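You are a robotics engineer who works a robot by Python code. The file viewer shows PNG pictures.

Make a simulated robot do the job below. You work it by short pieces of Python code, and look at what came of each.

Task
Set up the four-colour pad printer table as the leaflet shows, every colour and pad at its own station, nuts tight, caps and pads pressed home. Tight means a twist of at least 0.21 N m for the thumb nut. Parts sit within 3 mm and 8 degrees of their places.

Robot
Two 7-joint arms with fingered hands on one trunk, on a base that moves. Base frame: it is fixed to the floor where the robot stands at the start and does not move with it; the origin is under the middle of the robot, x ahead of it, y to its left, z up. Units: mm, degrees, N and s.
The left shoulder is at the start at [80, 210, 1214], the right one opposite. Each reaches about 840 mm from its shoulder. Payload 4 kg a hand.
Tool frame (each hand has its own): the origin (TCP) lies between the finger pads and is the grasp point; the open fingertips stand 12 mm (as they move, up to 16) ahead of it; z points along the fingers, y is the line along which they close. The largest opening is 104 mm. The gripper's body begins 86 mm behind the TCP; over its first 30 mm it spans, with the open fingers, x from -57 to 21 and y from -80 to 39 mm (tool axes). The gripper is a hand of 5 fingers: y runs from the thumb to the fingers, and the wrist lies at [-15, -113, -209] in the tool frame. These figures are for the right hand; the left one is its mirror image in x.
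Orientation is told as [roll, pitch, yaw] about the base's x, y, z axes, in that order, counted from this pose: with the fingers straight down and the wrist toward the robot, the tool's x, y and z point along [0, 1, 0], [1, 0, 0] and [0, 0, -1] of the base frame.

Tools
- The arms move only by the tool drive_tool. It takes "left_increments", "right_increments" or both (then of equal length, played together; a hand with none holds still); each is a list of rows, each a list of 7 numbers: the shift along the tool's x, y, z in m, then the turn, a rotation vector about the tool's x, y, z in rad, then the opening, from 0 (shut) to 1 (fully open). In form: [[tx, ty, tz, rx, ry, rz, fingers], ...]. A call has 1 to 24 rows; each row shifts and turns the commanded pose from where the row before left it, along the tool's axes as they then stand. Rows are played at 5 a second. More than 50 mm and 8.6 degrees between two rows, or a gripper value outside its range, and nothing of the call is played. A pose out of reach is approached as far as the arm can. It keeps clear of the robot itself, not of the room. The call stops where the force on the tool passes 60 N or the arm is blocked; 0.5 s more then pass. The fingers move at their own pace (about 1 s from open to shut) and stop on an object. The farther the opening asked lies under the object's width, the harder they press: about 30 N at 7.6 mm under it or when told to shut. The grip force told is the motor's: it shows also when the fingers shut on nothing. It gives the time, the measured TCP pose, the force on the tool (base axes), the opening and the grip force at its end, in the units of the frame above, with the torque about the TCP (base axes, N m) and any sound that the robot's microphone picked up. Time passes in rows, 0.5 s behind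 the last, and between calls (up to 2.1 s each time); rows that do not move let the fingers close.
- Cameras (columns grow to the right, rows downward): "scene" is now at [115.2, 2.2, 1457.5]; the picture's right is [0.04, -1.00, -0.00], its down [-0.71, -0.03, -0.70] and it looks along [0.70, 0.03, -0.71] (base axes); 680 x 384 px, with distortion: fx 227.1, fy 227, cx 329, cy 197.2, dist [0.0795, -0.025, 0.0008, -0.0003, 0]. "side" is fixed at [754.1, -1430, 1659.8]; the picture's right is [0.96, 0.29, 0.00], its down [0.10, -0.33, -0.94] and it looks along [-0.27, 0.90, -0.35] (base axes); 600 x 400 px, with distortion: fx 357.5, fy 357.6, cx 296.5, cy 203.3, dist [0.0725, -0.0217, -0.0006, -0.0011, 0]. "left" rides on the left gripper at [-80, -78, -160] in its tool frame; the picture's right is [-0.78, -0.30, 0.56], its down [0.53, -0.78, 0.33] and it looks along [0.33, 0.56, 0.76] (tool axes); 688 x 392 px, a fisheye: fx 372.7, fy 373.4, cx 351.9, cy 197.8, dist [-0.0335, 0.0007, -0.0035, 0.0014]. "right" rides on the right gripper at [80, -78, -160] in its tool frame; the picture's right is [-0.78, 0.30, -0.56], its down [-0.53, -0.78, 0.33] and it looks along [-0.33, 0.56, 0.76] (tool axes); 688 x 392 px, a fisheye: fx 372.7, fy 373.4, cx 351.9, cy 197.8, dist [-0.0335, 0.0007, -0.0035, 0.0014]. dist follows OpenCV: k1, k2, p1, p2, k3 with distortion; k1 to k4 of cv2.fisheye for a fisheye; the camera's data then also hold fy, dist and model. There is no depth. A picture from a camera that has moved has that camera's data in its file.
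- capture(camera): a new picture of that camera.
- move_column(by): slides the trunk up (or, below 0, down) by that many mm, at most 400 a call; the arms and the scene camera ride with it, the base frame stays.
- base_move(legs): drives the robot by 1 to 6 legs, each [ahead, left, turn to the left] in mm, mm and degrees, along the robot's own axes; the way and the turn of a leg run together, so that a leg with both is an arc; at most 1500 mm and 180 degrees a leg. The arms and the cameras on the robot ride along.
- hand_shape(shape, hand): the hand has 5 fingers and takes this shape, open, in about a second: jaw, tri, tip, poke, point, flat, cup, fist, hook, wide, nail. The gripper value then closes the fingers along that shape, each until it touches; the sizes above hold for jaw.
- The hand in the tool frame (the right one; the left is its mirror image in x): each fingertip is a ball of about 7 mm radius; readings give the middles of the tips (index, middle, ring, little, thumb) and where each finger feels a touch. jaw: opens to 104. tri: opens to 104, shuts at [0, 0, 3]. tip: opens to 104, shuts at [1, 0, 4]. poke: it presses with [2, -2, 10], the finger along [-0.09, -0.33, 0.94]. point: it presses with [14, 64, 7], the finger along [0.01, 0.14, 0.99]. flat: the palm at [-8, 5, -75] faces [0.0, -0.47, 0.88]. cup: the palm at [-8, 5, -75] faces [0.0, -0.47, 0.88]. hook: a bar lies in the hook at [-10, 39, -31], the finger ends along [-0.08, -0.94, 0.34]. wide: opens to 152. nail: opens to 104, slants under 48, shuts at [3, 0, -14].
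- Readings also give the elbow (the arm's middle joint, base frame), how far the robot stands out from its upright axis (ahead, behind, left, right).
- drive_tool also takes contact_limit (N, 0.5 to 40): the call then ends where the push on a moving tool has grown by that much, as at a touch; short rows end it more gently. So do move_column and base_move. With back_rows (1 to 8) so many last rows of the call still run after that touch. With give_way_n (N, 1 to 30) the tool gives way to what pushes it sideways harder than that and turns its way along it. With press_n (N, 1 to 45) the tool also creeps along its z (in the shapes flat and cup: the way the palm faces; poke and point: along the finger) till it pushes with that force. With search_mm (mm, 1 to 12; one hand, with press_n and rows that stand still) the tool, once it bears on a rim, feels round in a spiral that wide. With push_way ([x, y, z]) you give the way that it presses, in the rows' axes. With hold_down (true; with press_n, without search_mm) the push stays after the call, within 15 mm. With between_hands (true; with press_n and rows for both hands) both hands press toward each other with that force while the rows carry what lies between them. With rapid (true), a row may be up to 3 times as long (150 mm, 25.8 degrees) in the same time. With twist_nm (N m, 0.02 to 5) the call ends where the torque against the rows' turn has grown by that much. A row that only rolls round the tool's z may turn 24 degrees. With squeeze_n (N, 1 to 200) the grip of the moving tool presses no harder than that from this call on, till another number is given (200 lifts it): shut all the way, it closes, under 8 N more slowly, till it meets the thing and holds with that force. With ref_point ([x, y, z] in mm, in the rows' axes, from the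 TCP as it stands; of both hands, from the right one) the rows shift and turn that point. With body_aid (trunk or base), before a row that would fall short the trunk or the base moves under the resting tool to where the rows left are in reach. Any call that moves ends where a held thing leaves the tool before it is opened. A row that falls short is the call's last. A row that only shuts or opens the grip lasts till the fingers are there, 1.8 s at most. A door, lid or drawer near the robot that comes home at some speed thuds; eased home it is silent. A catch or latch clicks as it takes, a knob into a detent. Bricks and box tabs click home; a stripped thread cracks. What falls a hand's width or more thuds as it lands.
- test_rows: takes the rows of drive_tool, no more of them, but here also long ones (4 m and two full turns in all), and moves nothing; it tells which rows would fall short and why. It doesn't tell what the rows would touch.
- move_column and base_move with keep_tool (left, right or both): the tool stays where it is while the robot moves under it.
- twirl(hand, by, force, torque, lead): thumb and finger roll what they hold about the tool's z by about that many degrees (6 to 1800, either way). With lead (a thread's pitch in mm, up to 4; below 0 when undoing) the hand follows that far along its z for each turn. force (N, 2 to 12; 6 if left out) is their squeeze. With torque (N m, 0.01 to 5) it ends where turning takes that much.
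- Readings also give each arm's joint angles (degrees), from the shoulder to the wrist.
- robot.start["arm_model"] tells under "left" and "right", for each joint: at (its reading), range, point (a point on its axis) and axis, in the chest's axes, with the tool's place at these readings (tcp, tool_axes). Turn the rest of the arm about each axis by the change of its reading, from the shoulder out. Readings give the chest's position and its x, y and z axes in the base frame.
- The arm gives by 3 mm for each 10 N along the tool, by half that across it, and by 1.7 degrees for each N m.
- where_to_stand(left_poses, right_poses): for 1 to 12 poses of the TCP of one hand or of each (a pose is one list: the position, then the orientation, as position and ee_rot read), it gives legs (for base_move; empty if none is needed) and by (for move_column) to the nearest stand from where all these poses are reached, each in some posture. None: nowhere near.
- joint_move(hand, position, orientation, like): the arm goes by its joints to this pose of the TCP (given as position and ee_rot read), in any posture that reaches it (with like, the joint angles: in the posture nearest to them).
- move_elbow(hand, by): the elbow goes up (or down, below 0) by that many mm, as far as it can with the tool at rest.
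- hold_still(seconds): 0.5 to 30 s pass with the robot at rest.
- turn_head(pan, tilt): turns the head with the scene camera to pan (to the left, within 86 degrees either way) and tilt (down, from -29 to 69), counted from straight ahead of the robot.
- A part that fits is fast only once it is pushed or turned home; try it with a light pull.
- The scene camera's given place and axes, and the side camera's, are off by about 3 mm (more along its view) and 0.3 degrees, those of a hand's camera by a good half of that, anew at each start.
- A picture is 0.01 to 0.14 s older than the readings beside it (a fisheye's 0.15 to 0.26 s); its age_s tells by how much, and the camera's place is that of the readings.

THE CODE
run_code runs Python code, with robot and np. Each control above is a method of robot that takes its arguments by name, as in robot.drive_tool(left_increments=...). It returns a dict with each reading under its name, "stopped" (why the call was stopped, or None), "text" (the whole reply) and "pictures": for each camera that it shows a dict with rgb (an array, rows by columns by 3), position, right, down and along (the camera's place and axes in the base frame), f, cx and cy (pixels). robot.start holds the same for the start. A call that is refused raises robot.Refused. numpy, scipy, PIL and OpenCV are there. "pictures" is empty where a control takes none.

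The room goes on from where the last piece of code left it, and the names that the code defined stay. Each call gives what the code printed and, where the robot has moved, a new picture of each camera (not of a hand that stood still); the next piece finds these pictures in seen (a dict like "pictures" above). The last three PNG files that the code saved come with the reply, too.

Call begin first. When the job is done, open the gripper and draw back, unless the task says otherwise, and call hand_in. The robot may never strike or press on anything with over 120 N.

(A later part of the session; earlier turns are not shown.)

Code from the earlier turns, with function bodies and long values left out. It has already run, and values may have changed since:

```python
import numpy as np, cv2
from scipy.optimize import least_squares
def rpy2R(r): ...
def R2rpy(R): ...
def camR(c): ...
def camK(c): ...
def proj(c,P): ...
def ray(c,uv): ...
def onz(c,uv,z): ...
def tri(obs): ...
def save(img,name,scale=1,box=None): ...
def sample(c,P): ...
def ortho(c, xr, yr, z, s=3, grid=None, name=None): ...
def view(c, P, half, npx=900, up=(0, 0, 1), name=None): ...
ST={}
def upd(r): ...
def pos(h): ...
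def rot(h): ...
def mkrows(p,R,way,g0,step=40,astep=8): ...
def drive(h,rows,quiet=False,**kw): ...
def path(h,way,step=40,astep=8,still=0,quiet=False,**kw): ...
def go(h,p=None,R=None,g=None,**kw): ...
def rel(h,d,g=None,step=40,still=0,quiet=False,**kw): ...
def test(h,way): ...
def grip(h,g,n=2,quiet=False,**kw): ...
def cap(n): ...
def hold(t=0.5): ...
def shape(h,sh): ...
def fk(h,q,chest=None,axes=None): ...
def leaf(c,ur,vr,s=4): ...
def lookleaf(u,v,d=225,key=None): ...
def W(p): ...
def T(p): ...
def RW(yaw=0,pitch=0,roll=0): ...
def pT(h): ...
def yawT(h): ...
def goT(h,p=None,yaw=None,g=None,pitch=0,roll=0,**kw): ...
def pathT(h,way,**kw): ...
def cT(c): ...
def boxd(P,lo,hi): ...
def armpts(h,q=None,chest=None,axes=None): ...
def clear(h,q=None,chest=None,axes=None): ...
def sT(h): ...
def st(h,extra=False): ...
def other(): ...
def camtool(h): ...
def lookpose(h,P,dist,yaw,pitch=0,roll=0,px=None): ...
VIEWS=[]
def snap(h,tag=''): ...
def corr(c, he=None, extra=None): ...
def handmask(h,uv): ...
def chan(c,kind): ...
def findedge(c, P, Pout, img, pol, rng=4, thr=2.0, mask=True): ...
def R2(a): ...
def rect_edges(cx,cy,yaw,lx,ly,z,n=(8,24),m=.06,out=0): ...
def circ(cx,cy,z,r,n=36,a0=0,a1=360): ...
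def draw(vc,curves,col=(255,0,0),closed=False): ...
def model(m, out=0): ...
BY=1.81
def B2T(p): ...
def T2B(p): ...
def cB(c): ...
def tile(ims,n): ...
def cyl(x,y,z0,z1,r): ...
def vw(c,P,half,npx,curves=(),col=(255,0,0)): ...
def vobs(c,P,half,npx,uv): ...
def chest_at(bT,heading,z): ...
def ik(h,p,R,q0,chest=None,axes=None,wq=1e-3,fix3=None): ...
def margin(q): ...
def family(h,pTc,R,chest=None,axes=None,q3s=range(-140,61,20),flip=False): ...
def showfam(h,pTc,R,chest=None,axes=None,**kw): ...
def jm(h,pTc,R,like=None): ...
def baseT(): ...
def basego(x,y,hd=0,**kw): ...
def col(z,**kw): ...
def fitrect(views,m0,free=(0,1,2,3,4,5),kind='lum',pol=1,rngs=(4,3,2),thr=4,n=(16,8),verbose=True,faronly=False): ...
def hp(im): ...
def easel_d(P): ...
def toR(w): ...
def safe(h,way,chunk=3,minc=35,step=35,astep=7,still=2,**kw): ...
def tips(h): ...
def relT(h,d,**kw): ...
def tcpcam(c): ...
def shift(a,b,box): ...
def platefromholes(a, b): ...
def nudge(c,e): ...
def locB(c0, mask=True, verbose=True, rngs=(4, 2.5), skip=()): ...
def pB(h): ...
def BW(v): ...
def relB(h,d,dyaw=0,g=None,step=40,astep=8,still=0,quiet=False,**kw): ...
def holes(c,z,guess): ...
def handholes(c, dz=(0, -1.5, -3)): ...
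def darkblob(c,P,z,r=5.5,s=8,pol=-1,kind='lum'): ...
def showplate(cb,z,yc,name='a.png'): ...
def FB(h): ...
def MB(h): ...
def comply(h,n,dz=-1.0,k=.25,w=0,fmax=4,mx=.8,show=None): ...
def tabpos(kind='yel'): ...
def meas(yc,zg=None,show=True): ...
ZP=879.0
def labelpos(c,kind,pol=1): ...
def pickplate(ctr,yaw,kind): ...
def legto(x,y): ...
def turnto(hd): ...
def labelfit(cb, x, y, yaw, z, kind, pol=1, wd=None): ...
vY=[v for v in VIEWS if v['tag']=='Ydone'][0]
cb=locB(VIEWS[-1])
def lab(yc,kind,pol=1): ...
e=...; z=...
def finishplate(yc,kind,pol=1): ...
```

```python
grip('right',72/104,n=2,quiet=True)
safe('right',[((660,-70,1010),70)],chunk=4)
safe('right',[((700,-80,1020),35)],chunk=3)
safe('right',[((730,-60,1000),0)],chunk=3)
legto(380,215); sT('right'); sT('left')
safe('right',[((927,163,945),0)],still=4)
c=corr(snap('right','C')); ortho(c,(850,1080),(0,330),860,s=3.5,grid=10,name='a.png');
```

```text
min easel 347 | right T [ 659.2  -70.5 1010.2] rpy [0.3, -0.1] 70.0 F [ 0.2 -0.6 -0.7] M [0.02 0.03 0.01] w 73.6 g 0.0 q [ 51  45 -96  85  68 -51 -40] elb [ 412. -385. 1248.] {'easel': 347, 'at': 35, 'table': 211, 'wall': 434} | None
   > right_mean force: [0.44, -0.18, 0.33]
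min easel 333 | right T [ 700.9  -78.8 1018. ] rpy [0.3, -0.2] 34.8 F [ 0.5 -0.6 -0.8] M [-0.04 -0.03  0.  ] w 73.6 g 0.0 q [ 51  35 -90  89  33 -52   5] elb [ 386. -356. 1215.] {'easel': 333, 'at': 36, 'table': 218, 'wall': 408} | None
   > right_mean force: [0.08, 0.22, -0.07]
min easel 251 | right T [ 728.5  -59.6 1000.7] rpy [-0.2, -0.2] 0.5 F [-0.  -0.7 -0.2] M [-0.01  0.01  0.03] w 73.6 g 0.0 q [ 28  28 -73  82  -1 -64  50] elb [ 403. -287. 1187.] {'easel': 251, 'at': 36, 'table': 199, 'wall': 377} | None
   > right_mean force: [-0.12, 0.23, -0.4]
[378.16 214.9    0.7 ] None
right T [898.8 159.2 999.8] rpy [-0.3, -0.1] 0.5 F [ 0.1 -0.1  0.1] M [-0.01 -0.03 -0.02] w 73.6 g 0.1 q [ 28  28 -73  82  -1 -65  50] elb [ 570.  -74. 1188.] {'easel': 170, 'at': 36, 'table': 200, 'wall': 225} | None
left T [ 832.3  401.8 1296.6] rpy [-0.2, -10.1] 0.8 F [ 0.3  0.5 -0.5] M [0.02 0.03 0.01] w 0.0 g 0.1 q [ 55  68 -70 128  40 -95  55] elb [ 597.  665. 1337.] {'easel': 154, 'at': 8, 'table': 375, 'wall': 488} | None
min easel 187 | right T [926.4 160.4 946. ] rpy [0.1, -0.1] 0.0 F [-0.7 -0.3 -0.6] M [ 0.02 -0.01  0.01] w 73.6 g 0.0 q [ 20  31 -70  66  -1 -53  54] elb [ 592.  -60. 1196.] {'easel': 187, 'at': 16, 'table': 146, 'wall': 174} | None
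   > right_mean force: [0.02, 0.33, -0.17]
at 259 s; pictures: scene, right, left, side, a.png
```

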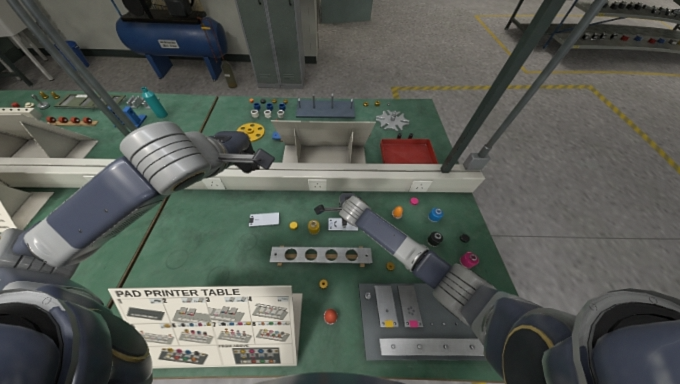

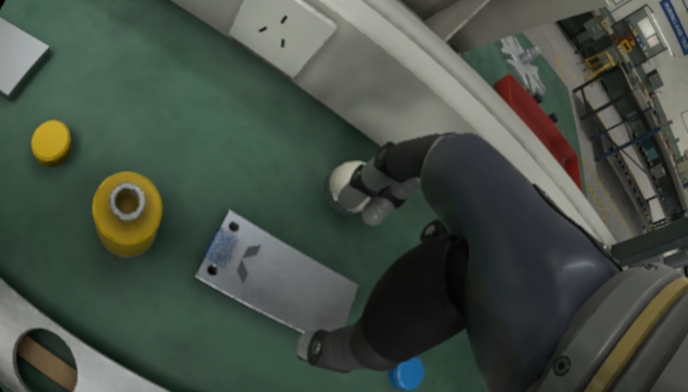

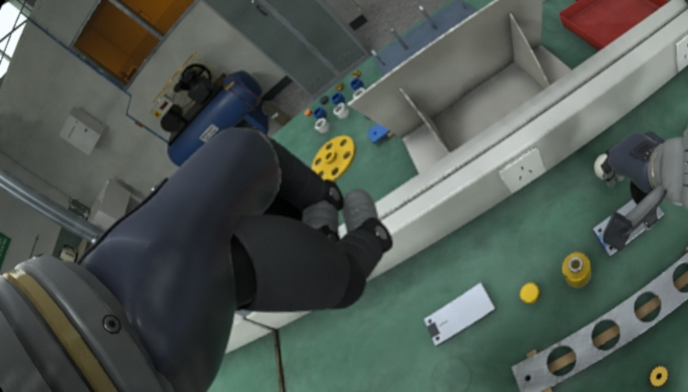

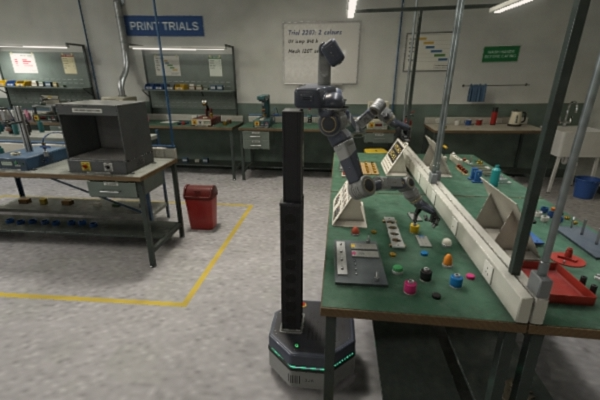

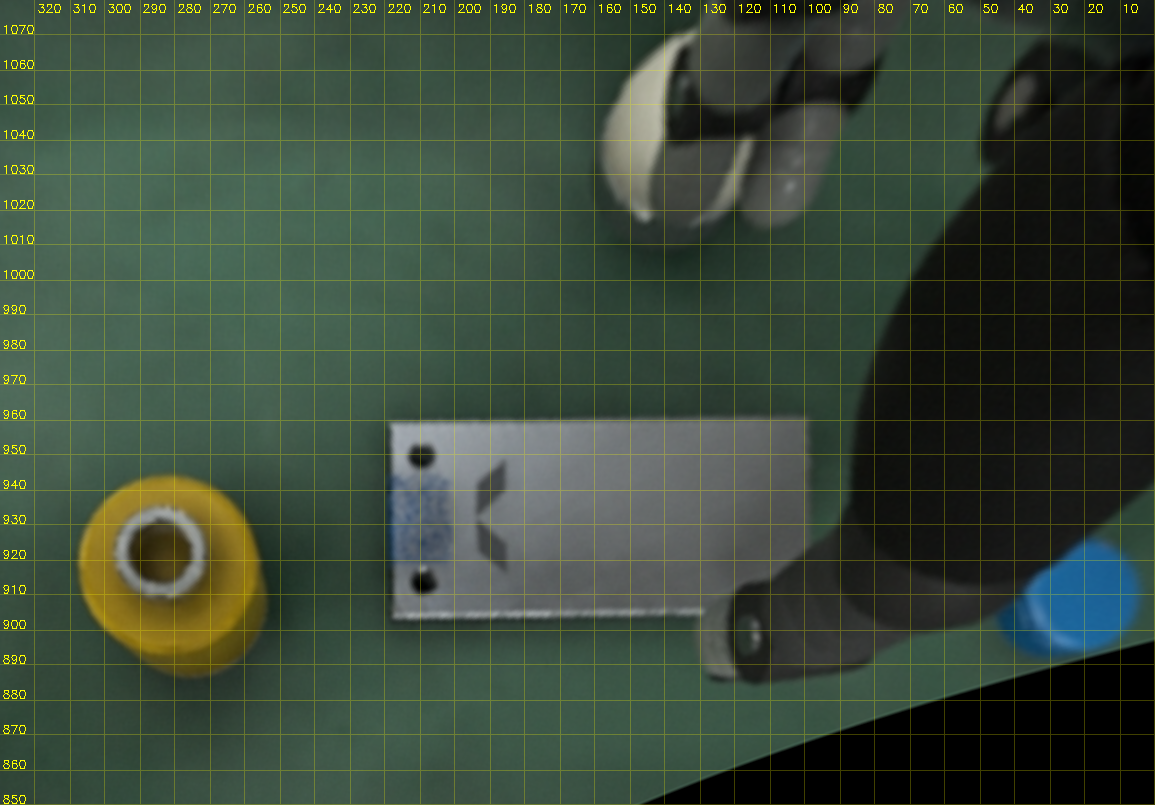

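```python
safe('right',[((932,158.8,893),1.1)],still=4)
c=corr(snap('right','C2'))
ha=darkblob(c,(913.5,209),860); hb=darkblob(c,(949.5,209.6),860); ctr,ang,sp=platefromholes(ha,hb); print(ha,hb,ctr,ang,sp)
ortho(c,(880,980),(90,240),860,s=6,grid=10,name='b.png');
assert np.linalg.norm(ctr-[932,158.8])<4
pickplate((932.3,(ctr[1]+158.8)/2),1.1,'blue')
```

```text
min easel 188 | right T [931.2 158.1 892.2] rpy [0.0, 0.2] 1.0 F [-0.   0.4 -1.1] M [ 0.01  0.02 -0.01] w 73.6 g 0.2 q [ 15  31 -70  53  -2 -43  59] elb [ 603.  -50. 1198.] {'easel': 188, 'at': 16, 'table': 92, 'wall': 154} | None
   > right_mean force: [0.3, -0.19, -0.13]
[913.98 208.32] [950.24 208.79] [932.78 157.06] 90.7479699186874 36.26009204190655
right T [933.2 159.  873.2] rpy [0.0, 0.2] 0.9 F [0.  0.7 0.4] M [-0.02 -0.01 -0.01] w 73.6 g 0.0 q [ 11  32 -68  47  -3 -39  62] elb [ 608.  -41. 1200.] {'easel': 186, 'at': 16, 'table': 72, 'wall': 149} | None
   > right_mean force: [-0.01, -0.17, -0.53]
right T [933.5 159.2 862.2] rpy [-0.1, -0.3] 1.0 F [ 0.8 -0.   0.1] M [-0.02 -0.04 -0.02] w 74.2 g 0.0 q [  9  32 -68  43  -4 -36  64] elb [ 612.  -37. 1202.] {'easel': 184, 'at': 16, 'table': 62, 'wall': 148} | stopped in row 8 (right hand): the force on the tool changed by as much as was asked; the commanded pose now lies on the row's line, as far along as the tool got
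   > right_touch: [-, [-12.6, 43.9, 11.8], -, -, -]
   > stopped in row 8 (right hand): the force on the tool changed by as much as was asked; the commanded pose now lies on the row's line, as far along as the tool got
right T [934.7 160.2 861.9] rpy [-0.1, -0.4] 1.1 F [ 0.7 -0.5  4. ] M [-0.03 -0.07 -0.01] w 64.9 g 0.0 q [  8  32 -68  43  -4 -36  64] elb [ 612.  -34. 1201.] {'easel': 183, 'at': 16, 'table': 61, 'wall': 149} | None
   > right_mean force: [0.12, 0.22, 5.49]
   > right_touch: [-, [-11.2, 39.7, 12.2], -, -, [3.7, -45.3, 11.3]]
right T [932.6 159.8 877.6] rpy [0.0, -0.1] 1.0 F [-0.4 -0.3 -0.2] M [0.01 0.01 0.01] w 65.1 g 0.0 q [ 11  32 -68  48  -4 -40  61] elb [ 605.  -43. 1197.] {'easel': 185, 'at': 16, 'table': 77, 'wall': 151} | None
   > right_mean force: [-0.02, -0.2, 0.1]
right T [932.7 159.8 877.5] rpy [0.0, -0.1] 1.0 F [-0.8  0.3 -0.7] M [0.01 0.01 0.02] w 65.1 g 0.1 q [ 11  32 -68  48  -4 -40  61] elb [ 605.  -43. 1197.] {'easel': 185, 'at': 16, 'table': 77, 'wall': 151} | None
   > right_mean force: [0.15, -0.2, -0.17]
[  40.6   51.3 1564. ]
[ 25.   56.2 640. ]
[  29.5   55.2 1358. ]
at 276 s; pictures: scene, right, side, b.png, a.png
```

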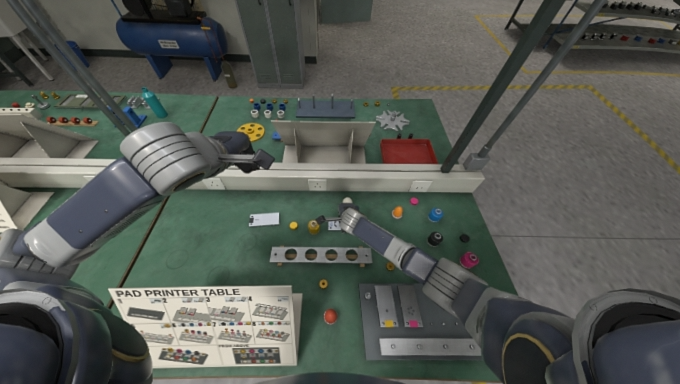

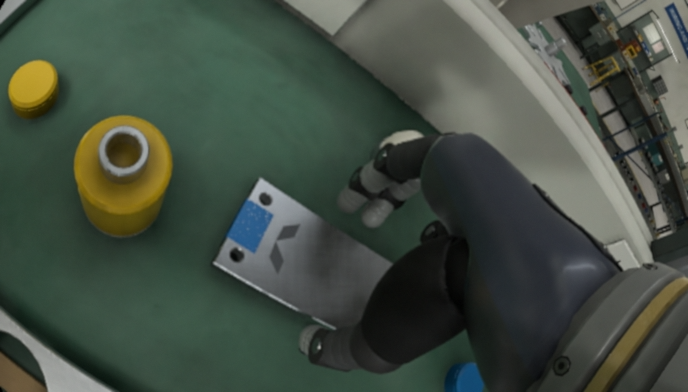

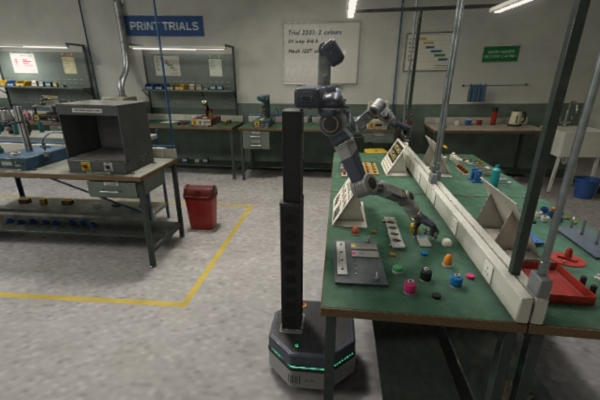

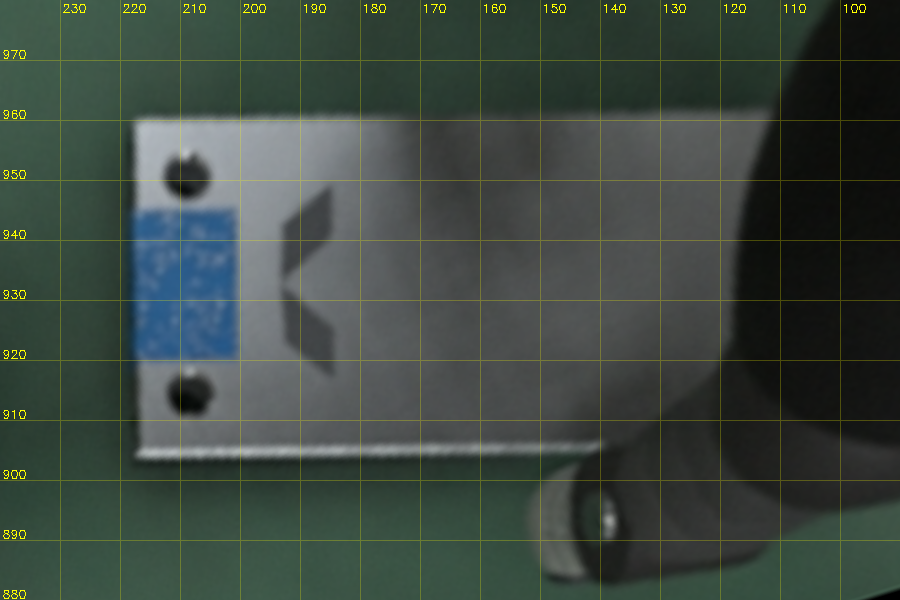

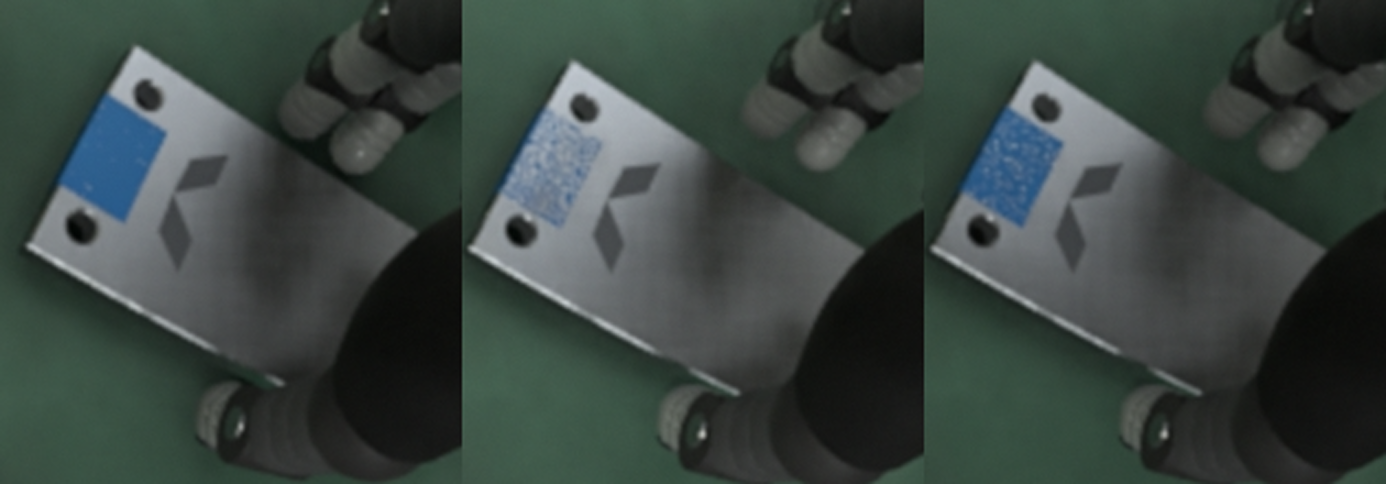

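```python
grip('right',72/104,n=3); grip('right',65/104,n=3,quiet=True); tips('right')
relT('right',(-.5,-1,-8),step=8,quiet=True)
relT('right',(0,0,-12),step=1.5,contact_limit=2)
hold(.5); sT('right')
drive('right',[[0,0,-.0003,0,0,0,65/104]]+[[0,0,0,0,0,0,65/104]]*3)
drive('right',[[0,0,0,0,0,0,40/104]]*6,squeeze_n=18); tips('right')
c0=snap('right','g')
```

```text
right T [932.7 159.8 877.5] rpy [0.0, -0.1] 1.0 F [-0.8  0.6  0. ] M [ 0.02 -0.   -0.03] w 70.7 g 0.1 q [ 11  32 -68  48  -4 -40  61] elb [ 605.  -43. 1197.] {'easel': 185, 'at': 16, 'table': 77, 'wall': 151} | None
   > right_mean force: [0.0, -0.2, -0.07]
[[8.7, 38.9, 4.2], [-8.7, 40.0, 3.7], [-25.4, -7.0, -55.3], [-36.4, -7.7, -61.3], [-0.9, -39.8, 3.2]]
right T [931.9 158.4 862.3] rpy [0.0, -0.1] 1.0 F [ 0.  -0.3  0.2] M [-0.01  0.01  0.  ] w 63.7 g 0.0 q [  9  32 -67  44  -4 -36  63] elb [ 608.  -32. 1199.] {'easel': 185, 'at': 16, 'table': 62, 'wall': 150} | stopped in row 7 (right hand): the force on the tool changed by as much as was asked; the commanded pose now lies on the row's line, as far along as the tool got
   > right_touch: [-, [-13.7, 39.2, 12.7], -, -, -]
   > stopped in row 7 (right hand): the force on the tool changed by as much as was asked; the commanded pose now lies on the row's line, as far along as the tool got
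right T [931.6 158.4 862.3] rpy [0.0, -0.1] 1.0 F [-0.3 -0.4 -0.1] M [-0.01  0.01 -0.02] w 64.1 g 0.1 q [  9  32 -67  44  -4 -36  63] elb [ 608.  -32. 1199.] {'easel': 184, 'at': 16, 'table': 61, 'wall': 151} | None
   > right_mean force: [0.12, 0.06, 0.28]
   > right_touch: [-, [-13.1, 38.9, 12.2], -, -, -]
right T [931.6 158.4 862.3] rpy [0.0, -0.1] 1.0 F [-0.1 -0.4  0.8] M [ 0.   -0.03 -0.01] w 64.1 g 0.1 q [  9  32 -67  44  -4 -36  63] elb [ 608.  -32. 1199.] {'easel': 184, 'at': 16, 'table': 62, 'wall': 150} | None
   > right_mean force: [-0.27, -0.15, 0.05]
right T [932.2 159.9 861.7] rpy [0.0, 0.0] 0.9 F [ 2.  -0.7  1.6] M [0.04 0.06 0.01] w 49.1 g 18.5 q [  9  32 -67  44  -4 -37  63] elb [ 608.  -32. 1199.] {'easel': 184, 'at': 16, 'table': 62, 'wall': 150} | None
   > right_mean force: [0.55, -0.48, 1.3]
   > right_touch: [[8.0, 28.1, 4.0], [-8.9, 29.8, 4.4], -, -, [0.8, -27.4, 4.1]]
[[9.2, 32.9, 4.1], [-8.2, 33.0, 4.1], [-25.6, -6.1, -64.8], [-37.1, -5.8, -70.1], [0.2, -31.2, 3.0]]
at 286 s; pictures: scene, right, side
```

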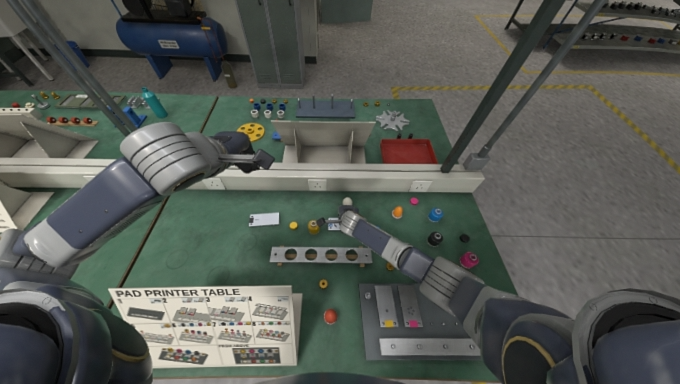

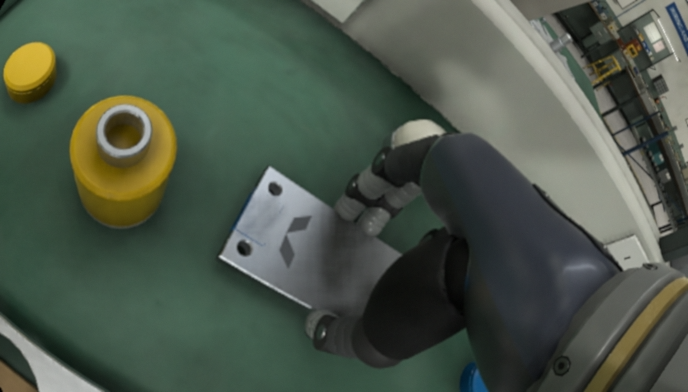

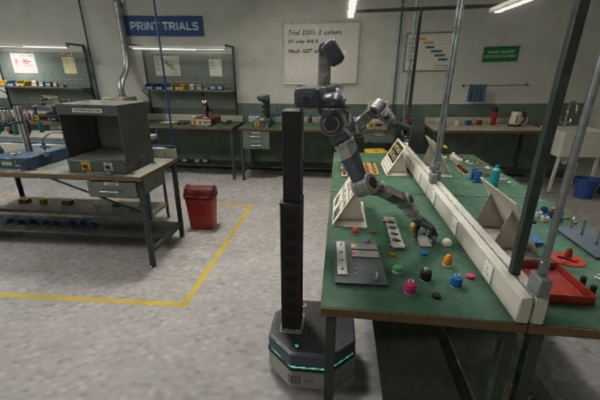

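```python
def holepx(c,g):
    cc=corr(c); z=cc['position'][2]-162
    return np.round([proj(cc,np.r_[darkblob(cc,onz(cc,uv,z),z),z]) for uv in g],1).tolist()
HUV=[(275,189),(244,248)]
relT('right',(0,0,18),step=3,still=5)
c1=snap('right','l'); hold(2); c2=snap('right','l'); sT('right')
for c in (c0,c1,c2): print(holepx(c,HUV))
save(np.hstack([c['rgb'][150:370,210:420] for c in (c0,c1,c2)]),'a.png',2.2)
```

```text
right T [931.5 158.3 880.3] rpy [0.0, -0.1] 1.0 F [ 0.4 -0.2 -6.2] M [0.   0.02 0.  ] w 48.5 g 17.7 q [ 12  31 -67  49  -4 -40  60] elb [ 602.  -42. 1198.] {'easel': 185, 'at': 16, 'table': 78, 'wall': 152} | None
   > right_mean force: [0.3, 0.05, -5.46]
   > right_touch: [[8.7, 28.0, 4.5], [-8.4, 28.3, 5.2], -, -, [-0.1, -28.1, 2.9]]
right T [931.6 158.2 880.2] rpy [0.0, -0.1] 1.0 F [ 1.   0.3 -4.8] M [-0.03  0.02 -0.02] w 48.5 g 18.0 q [ 12  31 -67  49  -4 -40  60] elb [ 602.  -42. 1198.] {'easel': 185, 'at': 16, 'table': 78, 'wall': 152} | None
   > right_mean force: [-0.09, -0.08, -5.45]
   > right_touch: [[9.0, 27.6, 4.6], [-8.2, 27.6, 4.2], -, -, [0.4, -28.0, 2.9]]
[[274.6, 188.9], [243.7, 248.2]]
[[274.1, 189.4], [243.3, 248.7]]
[[274.3, 188.9], [243.4, 248.8]]
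at 290 s; pictures: scene, right, side, a.png
```

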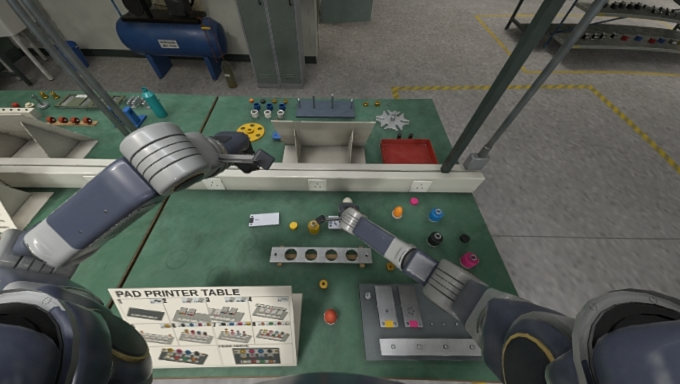

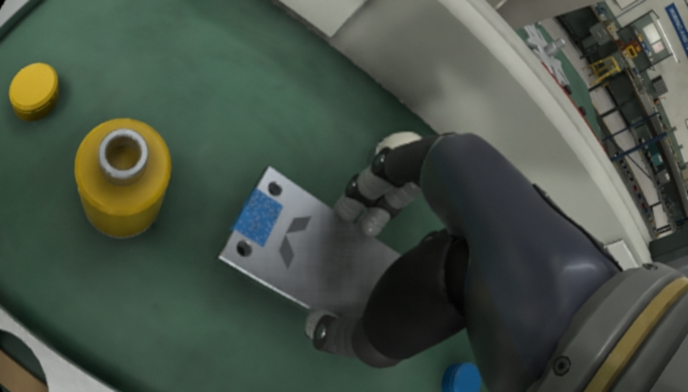

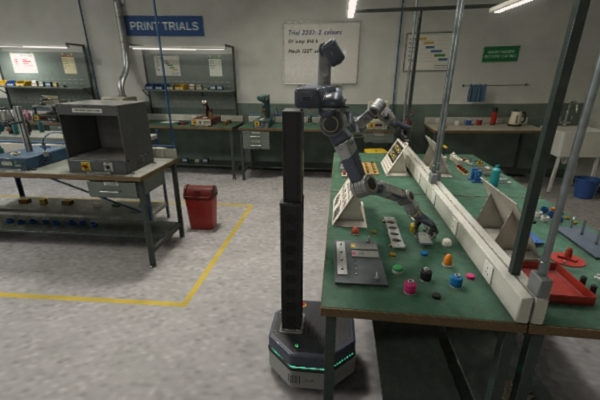

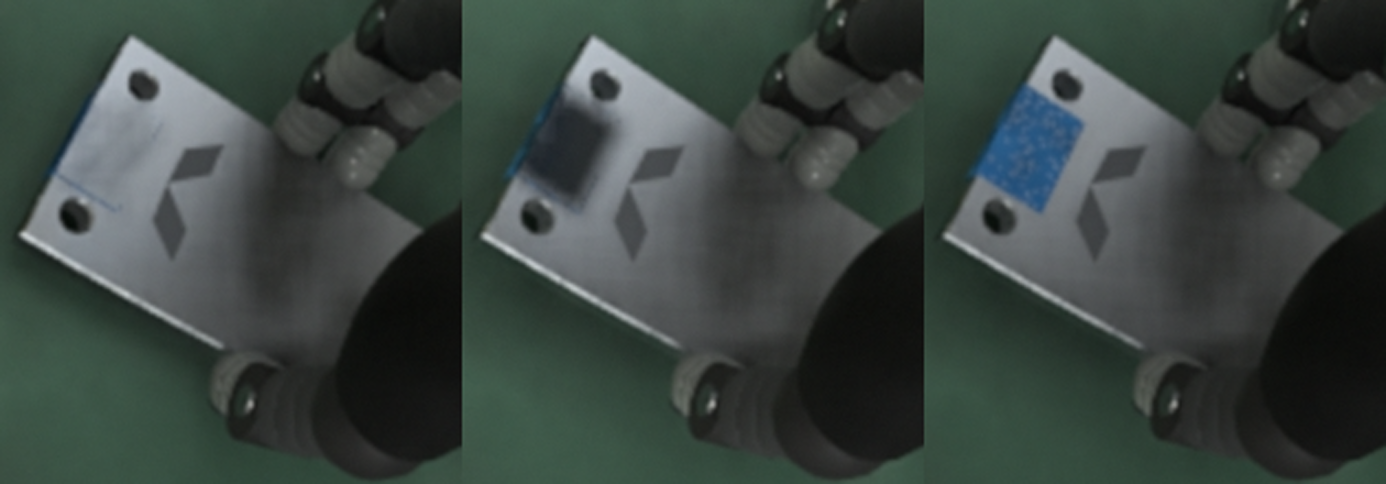

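```python
def toplace(yc):
    safe('right',[((715,yc-60,975),20)],step=25,astep=5); assert ST['right_joint angles'][5]<-20
    safe('right',[((690,yc-70,975),45)],step=25,astep=5); assert ST['right_joint angles'][5]<-20
    safe('right',[((665,yc-80,965),70)],step=25,astep=5); assert ST['right_joint angles'][5]<-20
    safe('right',[(B2T([36,yc,930]),90+BY)],step=25,astep=5,still=4)
safe('right',[((925,155,925),None),((890,150,965),0)],step=20)
legto(212,-30); sT('right')
toplace(-37.5)
print(holepx(snap('right'),HUV))
e,yw,z=meas(-37.5)
relB('right',(-e[0],-e[1]-.9*yw,891-z),-yw,step=10,still=4,contact_limit=4)
e,yw,z=meas(-37.5)
```

```text
min easel 161 | right T [890.  150.2 965.3] rpy [-0.1, -0.2] 0.6 F [ 0.  -0.5 -5.5] M [0.   0.02 0.02] w 48.7 g 18.0 q [ 30  22 -71  78  -6 -58  48] elb [ 546.  -63. 1180.] {'easel': 161, 'at': 36, 'table': 163, 'wall': 215} | None
   > right_mean force: [-0.5, -0.13, -5.21]
   > right_touch: [[9.1, 27.9, 3.9], [-7.7, 28.1, 4.4], -, -, [0.4, -27.7, 2.7]]
[215.39 -26.4    1.1 ] None
right T [725.5 -90.5 964.9] rpy [0.0, -0.2] 0.7 F [ 0.3 -0.4 -5.3] M [-0.   -0.01  0.  ] w 48.7 g 18.0 q [ 30  22 -71  78  -6 -58  48] elb [ 385. -309. 1175.] {'easel': 280, 'at': 36, 'table': 165, 'wall': 371} | None
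   > right_touch: [[9.2, 28.4, 4.3], [-8.2, 27.4, 3.8], -, -, [1.0, -28.1, 2.5]]
min easel 307 | right T [716.6 -97.  975.6] rpy [0.0, 0.3] 19.8 F [ 0.5 -0.4 -5.3] M [ 0.    0.01 -0.02] w 47.9 g 17.7 q [ 43  23 -79  83  11 -52  19] elb [ 368. -327. 1179.] {'easel': 317, 'at': 36, 'table': 175, 'wall': 380} | None
   > right_mean force: [0.11, -0.01, -5.54]
   > right_touch: [[10.4, 29.0, 4.4], [-8.8, 28.0, 3.8], -, -, [0.7, -27.3, 3.0]]
min easel 346 | right T [ 687.3 -107.6  975.2] rpy [0.0, -0.4] 45.2 F [ 0.2 -0.1 -5.3] M [0.   0.01 0.02] w 47.6 g 17.9 q [ 56  32 -93  84  41 -46 -15] elb [ 373. -378. 1205.] {'easel': 379, 'at': 36, 'table': 175, 'wall': 403} | None
   > right_mean force: [-0.28, -0.06, -5.3]
   > right_touch: [[9.4, 30.0, 4.0], [-8.5, 29.1, 3.7], -, -, [-0.6, -26.8, 2.8]]
min easel 390 | right T [ 666.9 -116.1  964. ] rpy [0.1, 0.0] 70.2 F [ 0.2 -0.7 -5.9] M [0.02 0.01 0.01] w 47.6 g 18.3 q [ 54  40 -96  77  70 -49 -50] elb [ 402. -404. 1232.] {'easel': 396, 'at': 35, 'table': 164, 'wall': 413} | None
   > right_mean force: [-0.4, 0.36, -4.9]
   > right_touch: [[9.0, 29.5, 3.9], [-9.1, 28.8, 4.2], -, -, [-0.6, -26.4, 3.6]]
min easel 400 | right T [ 635.  -124.2  929.2] rpy [-0.1, 0.1] 91.5 F [-1.3  0.1 -5.7] M [0.02 0.02 0.  ] w 47.6 g 17.8 q [ 50  41 -97  68  83 -56 -79] elb [ 412. -398. 1236.] {'easel': 403, 'at': 35, 'table': 129, 'wall': 425} | None
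   > right_mean force: [0.12, 0.04, -5.46]
   > right_touch: [[9.1, 29.1, 3.4], [-8.8, 30.1, 4.6], -, -, [-0.3, -26.6, 2.3]]
[[273.3, 189.6], [243.4, 248.4]]
holes mid [-15.17 -36.28] err [0.83 1.22] yaw -0.10 z 924.9 spacing 36.03 tcp [ 35.36 -37.07 928.58]
right T [ 634.3 -128.   897.1] rpy [-0.1, 0.1] 91.5 F [-0.4 -0.3 -4.8] M [-0.01  0.04 -0.03] w 47.6 g 18.2 q [ 47  38 -95  61  84 -54 -85] elb [ 413. -382. 1224.] {'easel': 405, 'at': 35, 'table': 97, 'wall': 418} | None
   > right_mean force: [0.17, 0.02, -5.45]
   > right_touch: [[8.7, 29.0, 3.5], [-9.4, 28.9, 4.3], -, -, [-0.9, -27.4, 3.1]]
holes mid [-15.74 -38.43] err [ 0.26 -0.93] yaw -0.19 z 892.3 spacing 36.02 tcp [ 34.81 -39.11 896.  ]
at 306 s; pictures: scene, right, left, side, a.png
```

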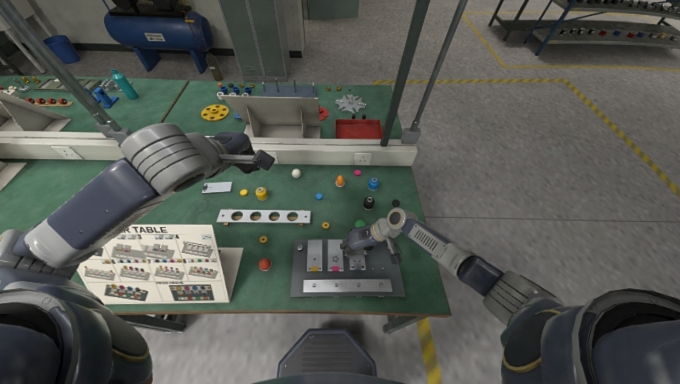

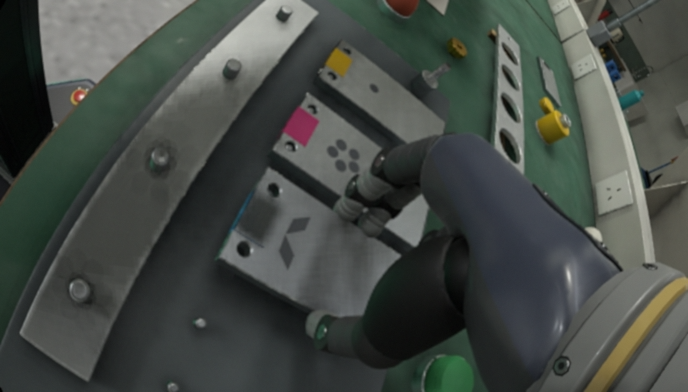

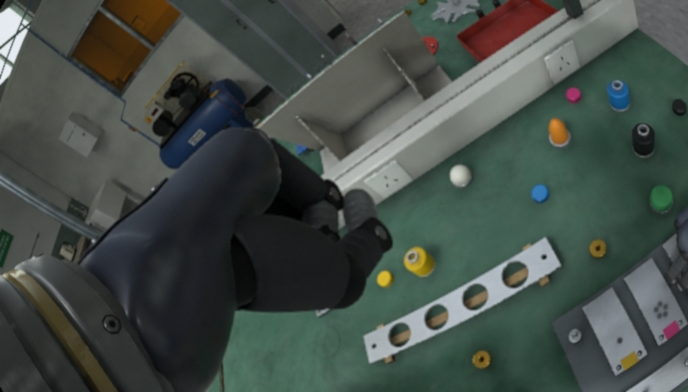

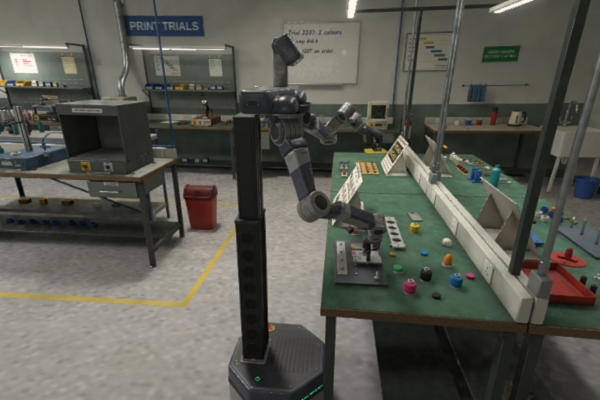

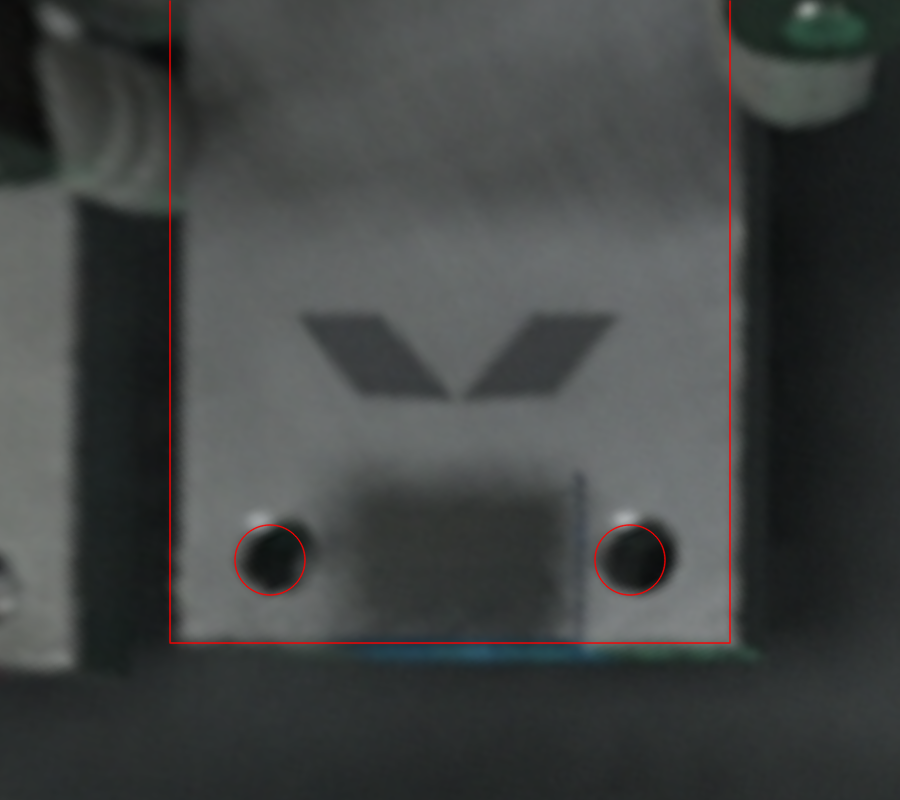

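```python
def align(yc,ztop=888.5):
    for i in range(5):
        e,yw,z=meas(yc); e=e-[-.1,.35]
        if abs(e).max()<.45 and abs(yw)<.6 and abs(z-ztop)<1.5: break
        relB('right',(-e[0]*.8,(-e[1]-.9*yw)*.8,(ztop-z)*.8),-yw*.8,still=4,quiet=True)
align(-37.5)
for i in range(3):
    comply('right',2,dz=-1.2,w=5.4,fmax=2)
    e,yw,z=meas(-37.5)
```

```text
holes mid [-15.78 -38.6 ] err [ 0.22 -1.1 ] yaw -0.22 z 892.3 spacing 36.02 tcp [ 34.8  -39.22 895.73]
holes mid [-16.94 -37.36] err [-0.94  0.14] yaw 0.26 z 888.9 spacing 36.01 tcp [ 33.64 -37.5  892.32]
holes mid [-15.65 -36.74] err [0.35 0.76] yaw -0.24 z 889.4 spacing 36.02 tcp [ 34.89 -37.44 893.  ]
0 [ 35.5 -39.4 892.1] F [-0.  -0.2 -5.1] M [ 0.01  0.01 -0.01] w 47.2  
1 [ 34.6 -39.3 889.8] F [ 0.  -0.  -5.8] M [ 0.02  0.02 -0.01] w 47.2  
holes mid [-17.03 -36.49] err [-1.03  1.01] yaw -1.00 z 887.5 spacing 36.01 tcp [ 34.13 -37.17 890.13]
0 [ 34.7 -39.  889.2] F [ 0.2  0.1 -5.2] M [ 0.01 -0.03 -0.01] w 47.2  
1 [ 34.8 -39.2 889.2] F [-0.1  0.2 -5.6] M [ 0.02 -0.    0.04] w 47.2  
holes mid [-16.67 -38.06] err [-0.67 -0.56] yaw -0.31 z 887.2 spacing 36.00 tcp [ 34.39 -37.96 889.03]
0 [ 34.2 -37.8 888.4] F [ 0.  -0.1 -5.2] M [0.   0.02 0.02] w 47.2  
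1 [ 33.7 -38.3 887.4] F [ 0.3  0.1 -5.4] M [-0.02 -0.03  0.01] w 47.2  
holes mid [-16.93 -36.26] err [-0.93  1.24] yaw -0.04 z 883.8 spacing 36.00 tcp [ 33.76 -36.32 886.15]
at 315 s; pictures: scene, right, side, a.png
```

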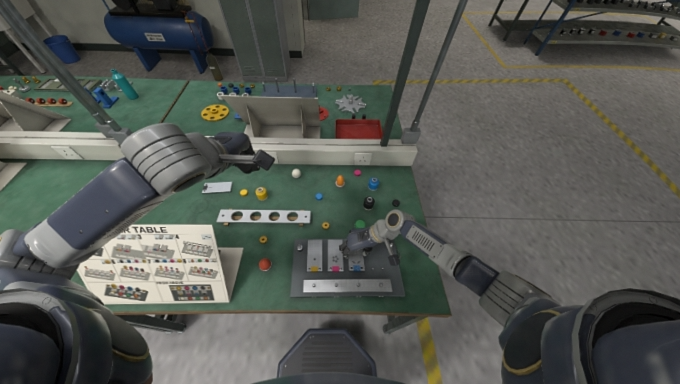

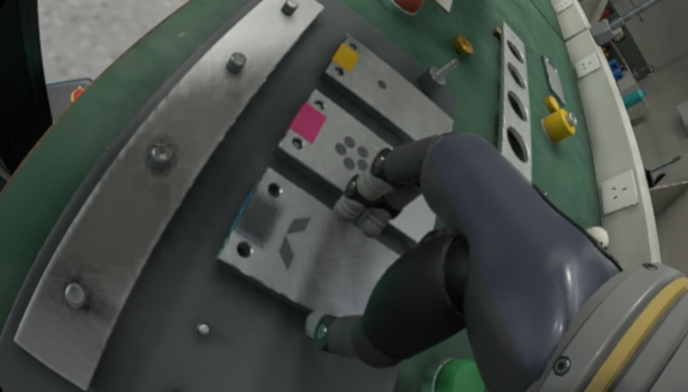

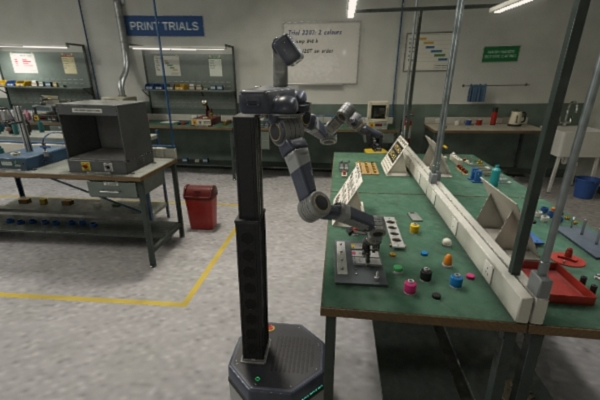

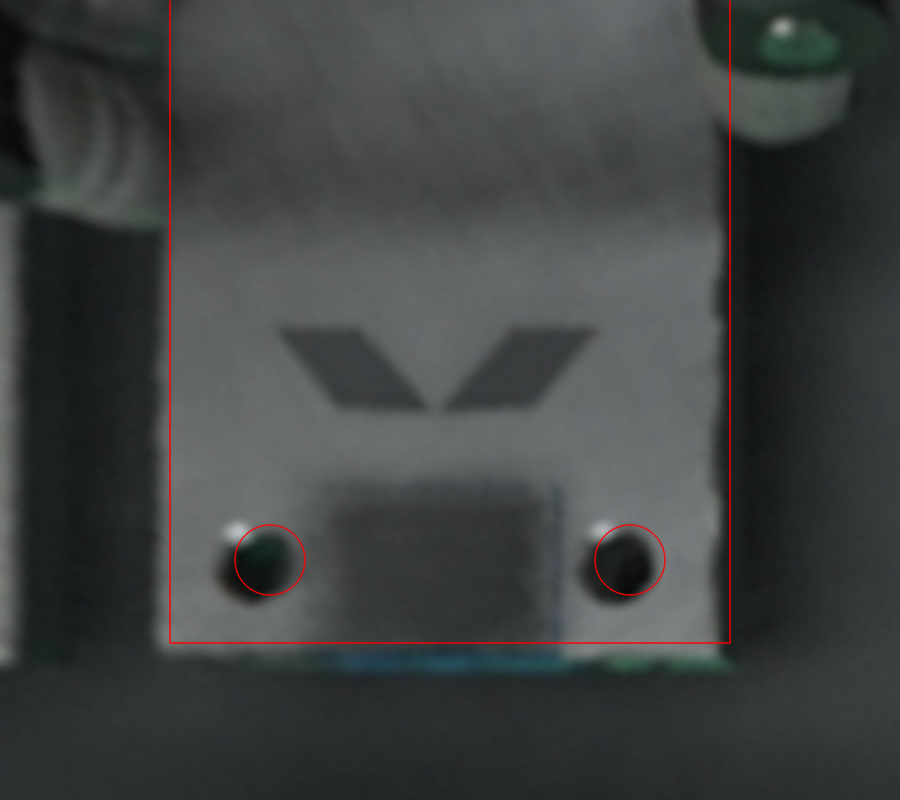

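```python
relB('right',(.6,-.6,-.8),still=4,quiet=True); e,yw,z=meas(-37.5); print(FB('right'))
for i in range(2):
    comply('right',2,dz=-1.1,w=5.4,fmax=2)
    e,yw,z=meas(-37.5)
```

```text
holes mid [-16.06 -37.83] err [-0.06 -0.33] yaw 0.11 z 882.5 spacing 36.00 tcp [ 34.79 -37.47 884.69]
[-0.38 -0.18 -5.73]
0 [ 36.3 -39.1 885. ] F [-0.5 -0.3 -5.6] M [-0.01  0.03 -0.03] w 47.1  
1 [ 36.2 -38.6 883.6] F [-0.7 -0.4 -5.1] M [0.   0.05 0.02] w 47.1  
holes mid [-15.74 -37.25] err [0.26 0.25] yaw 0.37 z 880.4 spacing 36.00 tcp [ 34.85 -37.37 882.46]
0 [ 36.2 -38.7 883.6] F [-0.5 -0.1 -5.2] M [-0.    0.04  0.03] w 47.1  
1 [ 35.3 -40.7 882. ] F [-0.9 -0.3 -5.3] M [-0.01  0.01  0.03] w 47.1  
holes mid [-15.58 -36.99] err [0.42 0.51] yaw 0.48 z 878.7 spacing 36.06 tcp [ 34.85 -37.29 881.32]
at 320 s; pictures: scene, right, side, a.png
```

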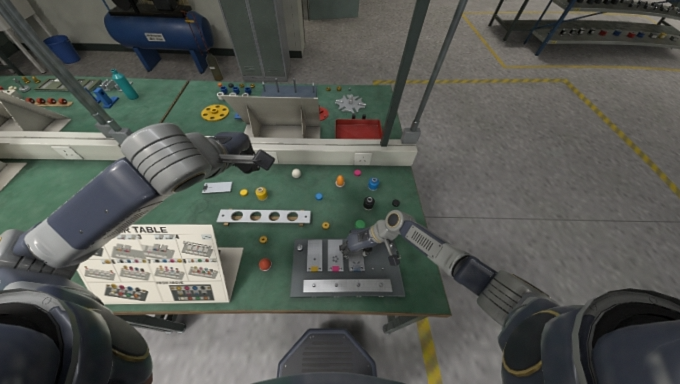

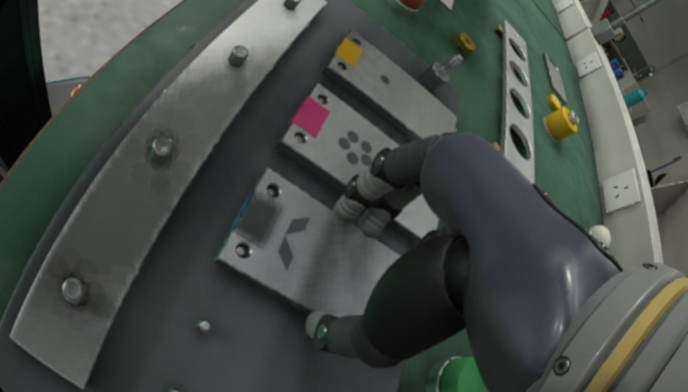

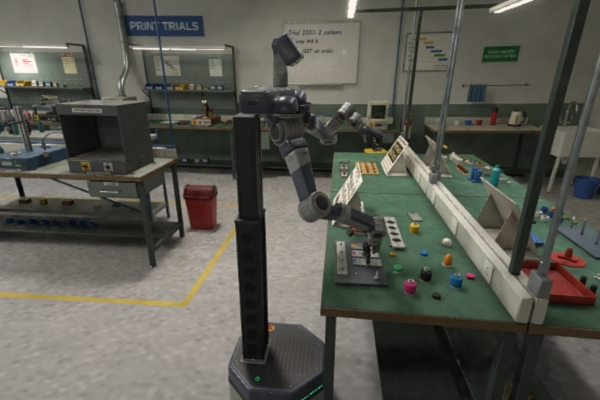

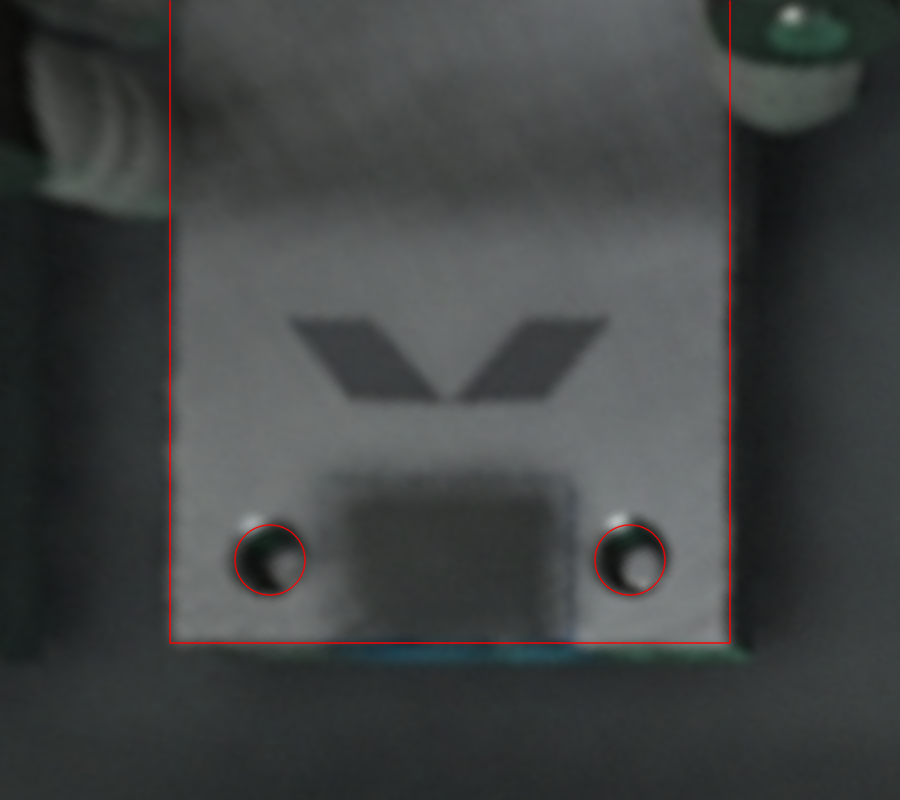

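```python
def finishplate(yc):
    comply('right',8,dz=-1.0,w=5.4,fmax=4)
    grip('right',59/104,n=4); tips('right')
    relB('right',(0,0,20),step=5,contact_limit=6)
    relB('right',(0,0,40),step=15,still=3)
    c=snap('right','done'); cb=locB(c); showplate(cb,ZP,yc)
finishplate(-37.5)
grip('right',72/104,n=2,quiet=True)
safe('right',[((660,-120,1010),70),((710,-130,1020),35),((750,-150,1030),-10),((760,-160,1030),-24)],chunk=3)
upd(robot.move_elbow(hand='right',by=90)); sT('right')
b=(400,330); ch,ax=chest_at(b,30,ST['chest position'][2])
for t in np.linspace(0,1,5):
    ch,ax=chest_at((330+70*t,100+230*t),30,ST['chest position'][2]); print(clear('right',None,ch,ax),clear('left',None,ch,ax),T(fk('right',ST['right_joint angles'],ch,ax)[0]))
```

```text
0 [ 34.9 -38.9 880.6] F [-0.5 -0.1 -3.3] M [ 0.01 -0.01  0.  ] w 47.2  
1 [ 34.9 -38.9 880.6] F [-0.8 -0.4 -3.3] M [0.03 0.03 0.03] w 47.2  
2 [ 35.5 -38.4 879.3] F [ 0.5 -0.6  1.6] M [0.03 0.   0.01] w 47.2  
bears 6.95
right T [ 633.6 -125.   880.8] rpy [0.0, 0.1] 91.5 F [ 0.1 -0.3 -0.3] M [ 0.04 -0.02 -0.02] w 61.9 g 0.1 q [ 44  36 -93  57  85 -53 -88] elb [ 413. -375. 1219.] {'easel': 403, 'at': 35, 'table': 81, 'wall': 414} | None
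   > right_mean force: [0.07, -0.32, -0.75]
[[7.7, 37.2, 4.1], [-8.7, 37.3, 3.5], [-24.9, -5.9, -61.8], [-37.1, -5.7, -67.6], [-0.1, -39.3, 2.6]]
right T [ 632.6 -124.6  897.6] rpy [0.0, 0.2] 91.5 F [-0.4 -0.5  0.3] M [-0.   -0.01 -0.03] w 60.5 g 0.1 q [ 47  37 -94  61  83 -54 -85] elb [ 411. -381. 1223.] {'easel': 403, 'at': 35, 'table': 97, 'wall': 419} | None
right T [ 635.3 -124.6  936.5] rpy [0.0, 0.1] 91.5 F [ 0.1  0.4 -0.4] M [-0.01  0.01 -0.03] w 60.5 g 0.1 q [ 51  40 -95  70  81 -58 -78] elb [ 411. -395. 1233.] {'easel': 403, 'at': 35, 'table': 137, 'wall': 429} | None
   > right_mean force: [0.29, -0.25, 0.25]
locB [ 0.28  0.18 -0.44  0.14 -0.02 -0.03] [(0, 60), (1, 60), (2, 10), (3, 10), (4, 50), (7, 27)] med 0.19
min easel 337 | right T [ 760.1 -160.  1030.8] rpy [0.1, -0.2] -24.1 F [-0.8  0.3  1. ] M [-0.01  0.01  0.01] w 73.1 g 0.0 q [ 28  30 -66  82  -6 -78  64] elb [ 418. -318. 1196.] {'easel': 340, 'at': 36, 'table': 230, 'wall': 361} | None
   > right_mean force: [-0.13, -0.08, 0.02]
right T [ 760.3 -160.3 1030.6] rpy [0.1, -0.2] -24.0 F [-1.   0.3  0. ] M [ 0.01 -0.02  0.  ] w 73.1 g 0.1 q [ 33  54 -98  82  17 -75  89] elb [ 496. -384. 1286.] {'easel': 340, 'at': 36, 'table': 230, 'wall': 361} | None
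{'easel': 135, 'at': 17, 'table': 231, 'wall': 264} {'easel': 213, 'at': 35, 'table': 403, 'wall': 620} [ 869.29  246.44 1033.46]
{'easel': 131, 'at': 17, 'table': 231, 'wall': 250} {'easel': 212, 'at': 35, 'table': 397, 'wall': 607} [ 886.79  303.94 1033.46]
{'easel': 144, 'at': 17, 'table': 231, 'wall': 236} {'easel': 212, 'at': 35, 'table': 392, 'wall': 594} [ 904.29  361.44 1033.46]
{'easel': 159, 'at': 17, 'table': 231, 'wall': 223} {'easel': 214, 'at': 35, 'table': 388, 'wall': 582} [ 921.79  418.94 1033.46]
{'easel': 174, 'at': 17, 'table': 231, 'wall': 209} {'easel': 216, 'at': 35, 'table': 384, 'wall': 569} [ 939.29  476.44 1033.46]
at 338 s; pictures: scene, right, side, a.png
```

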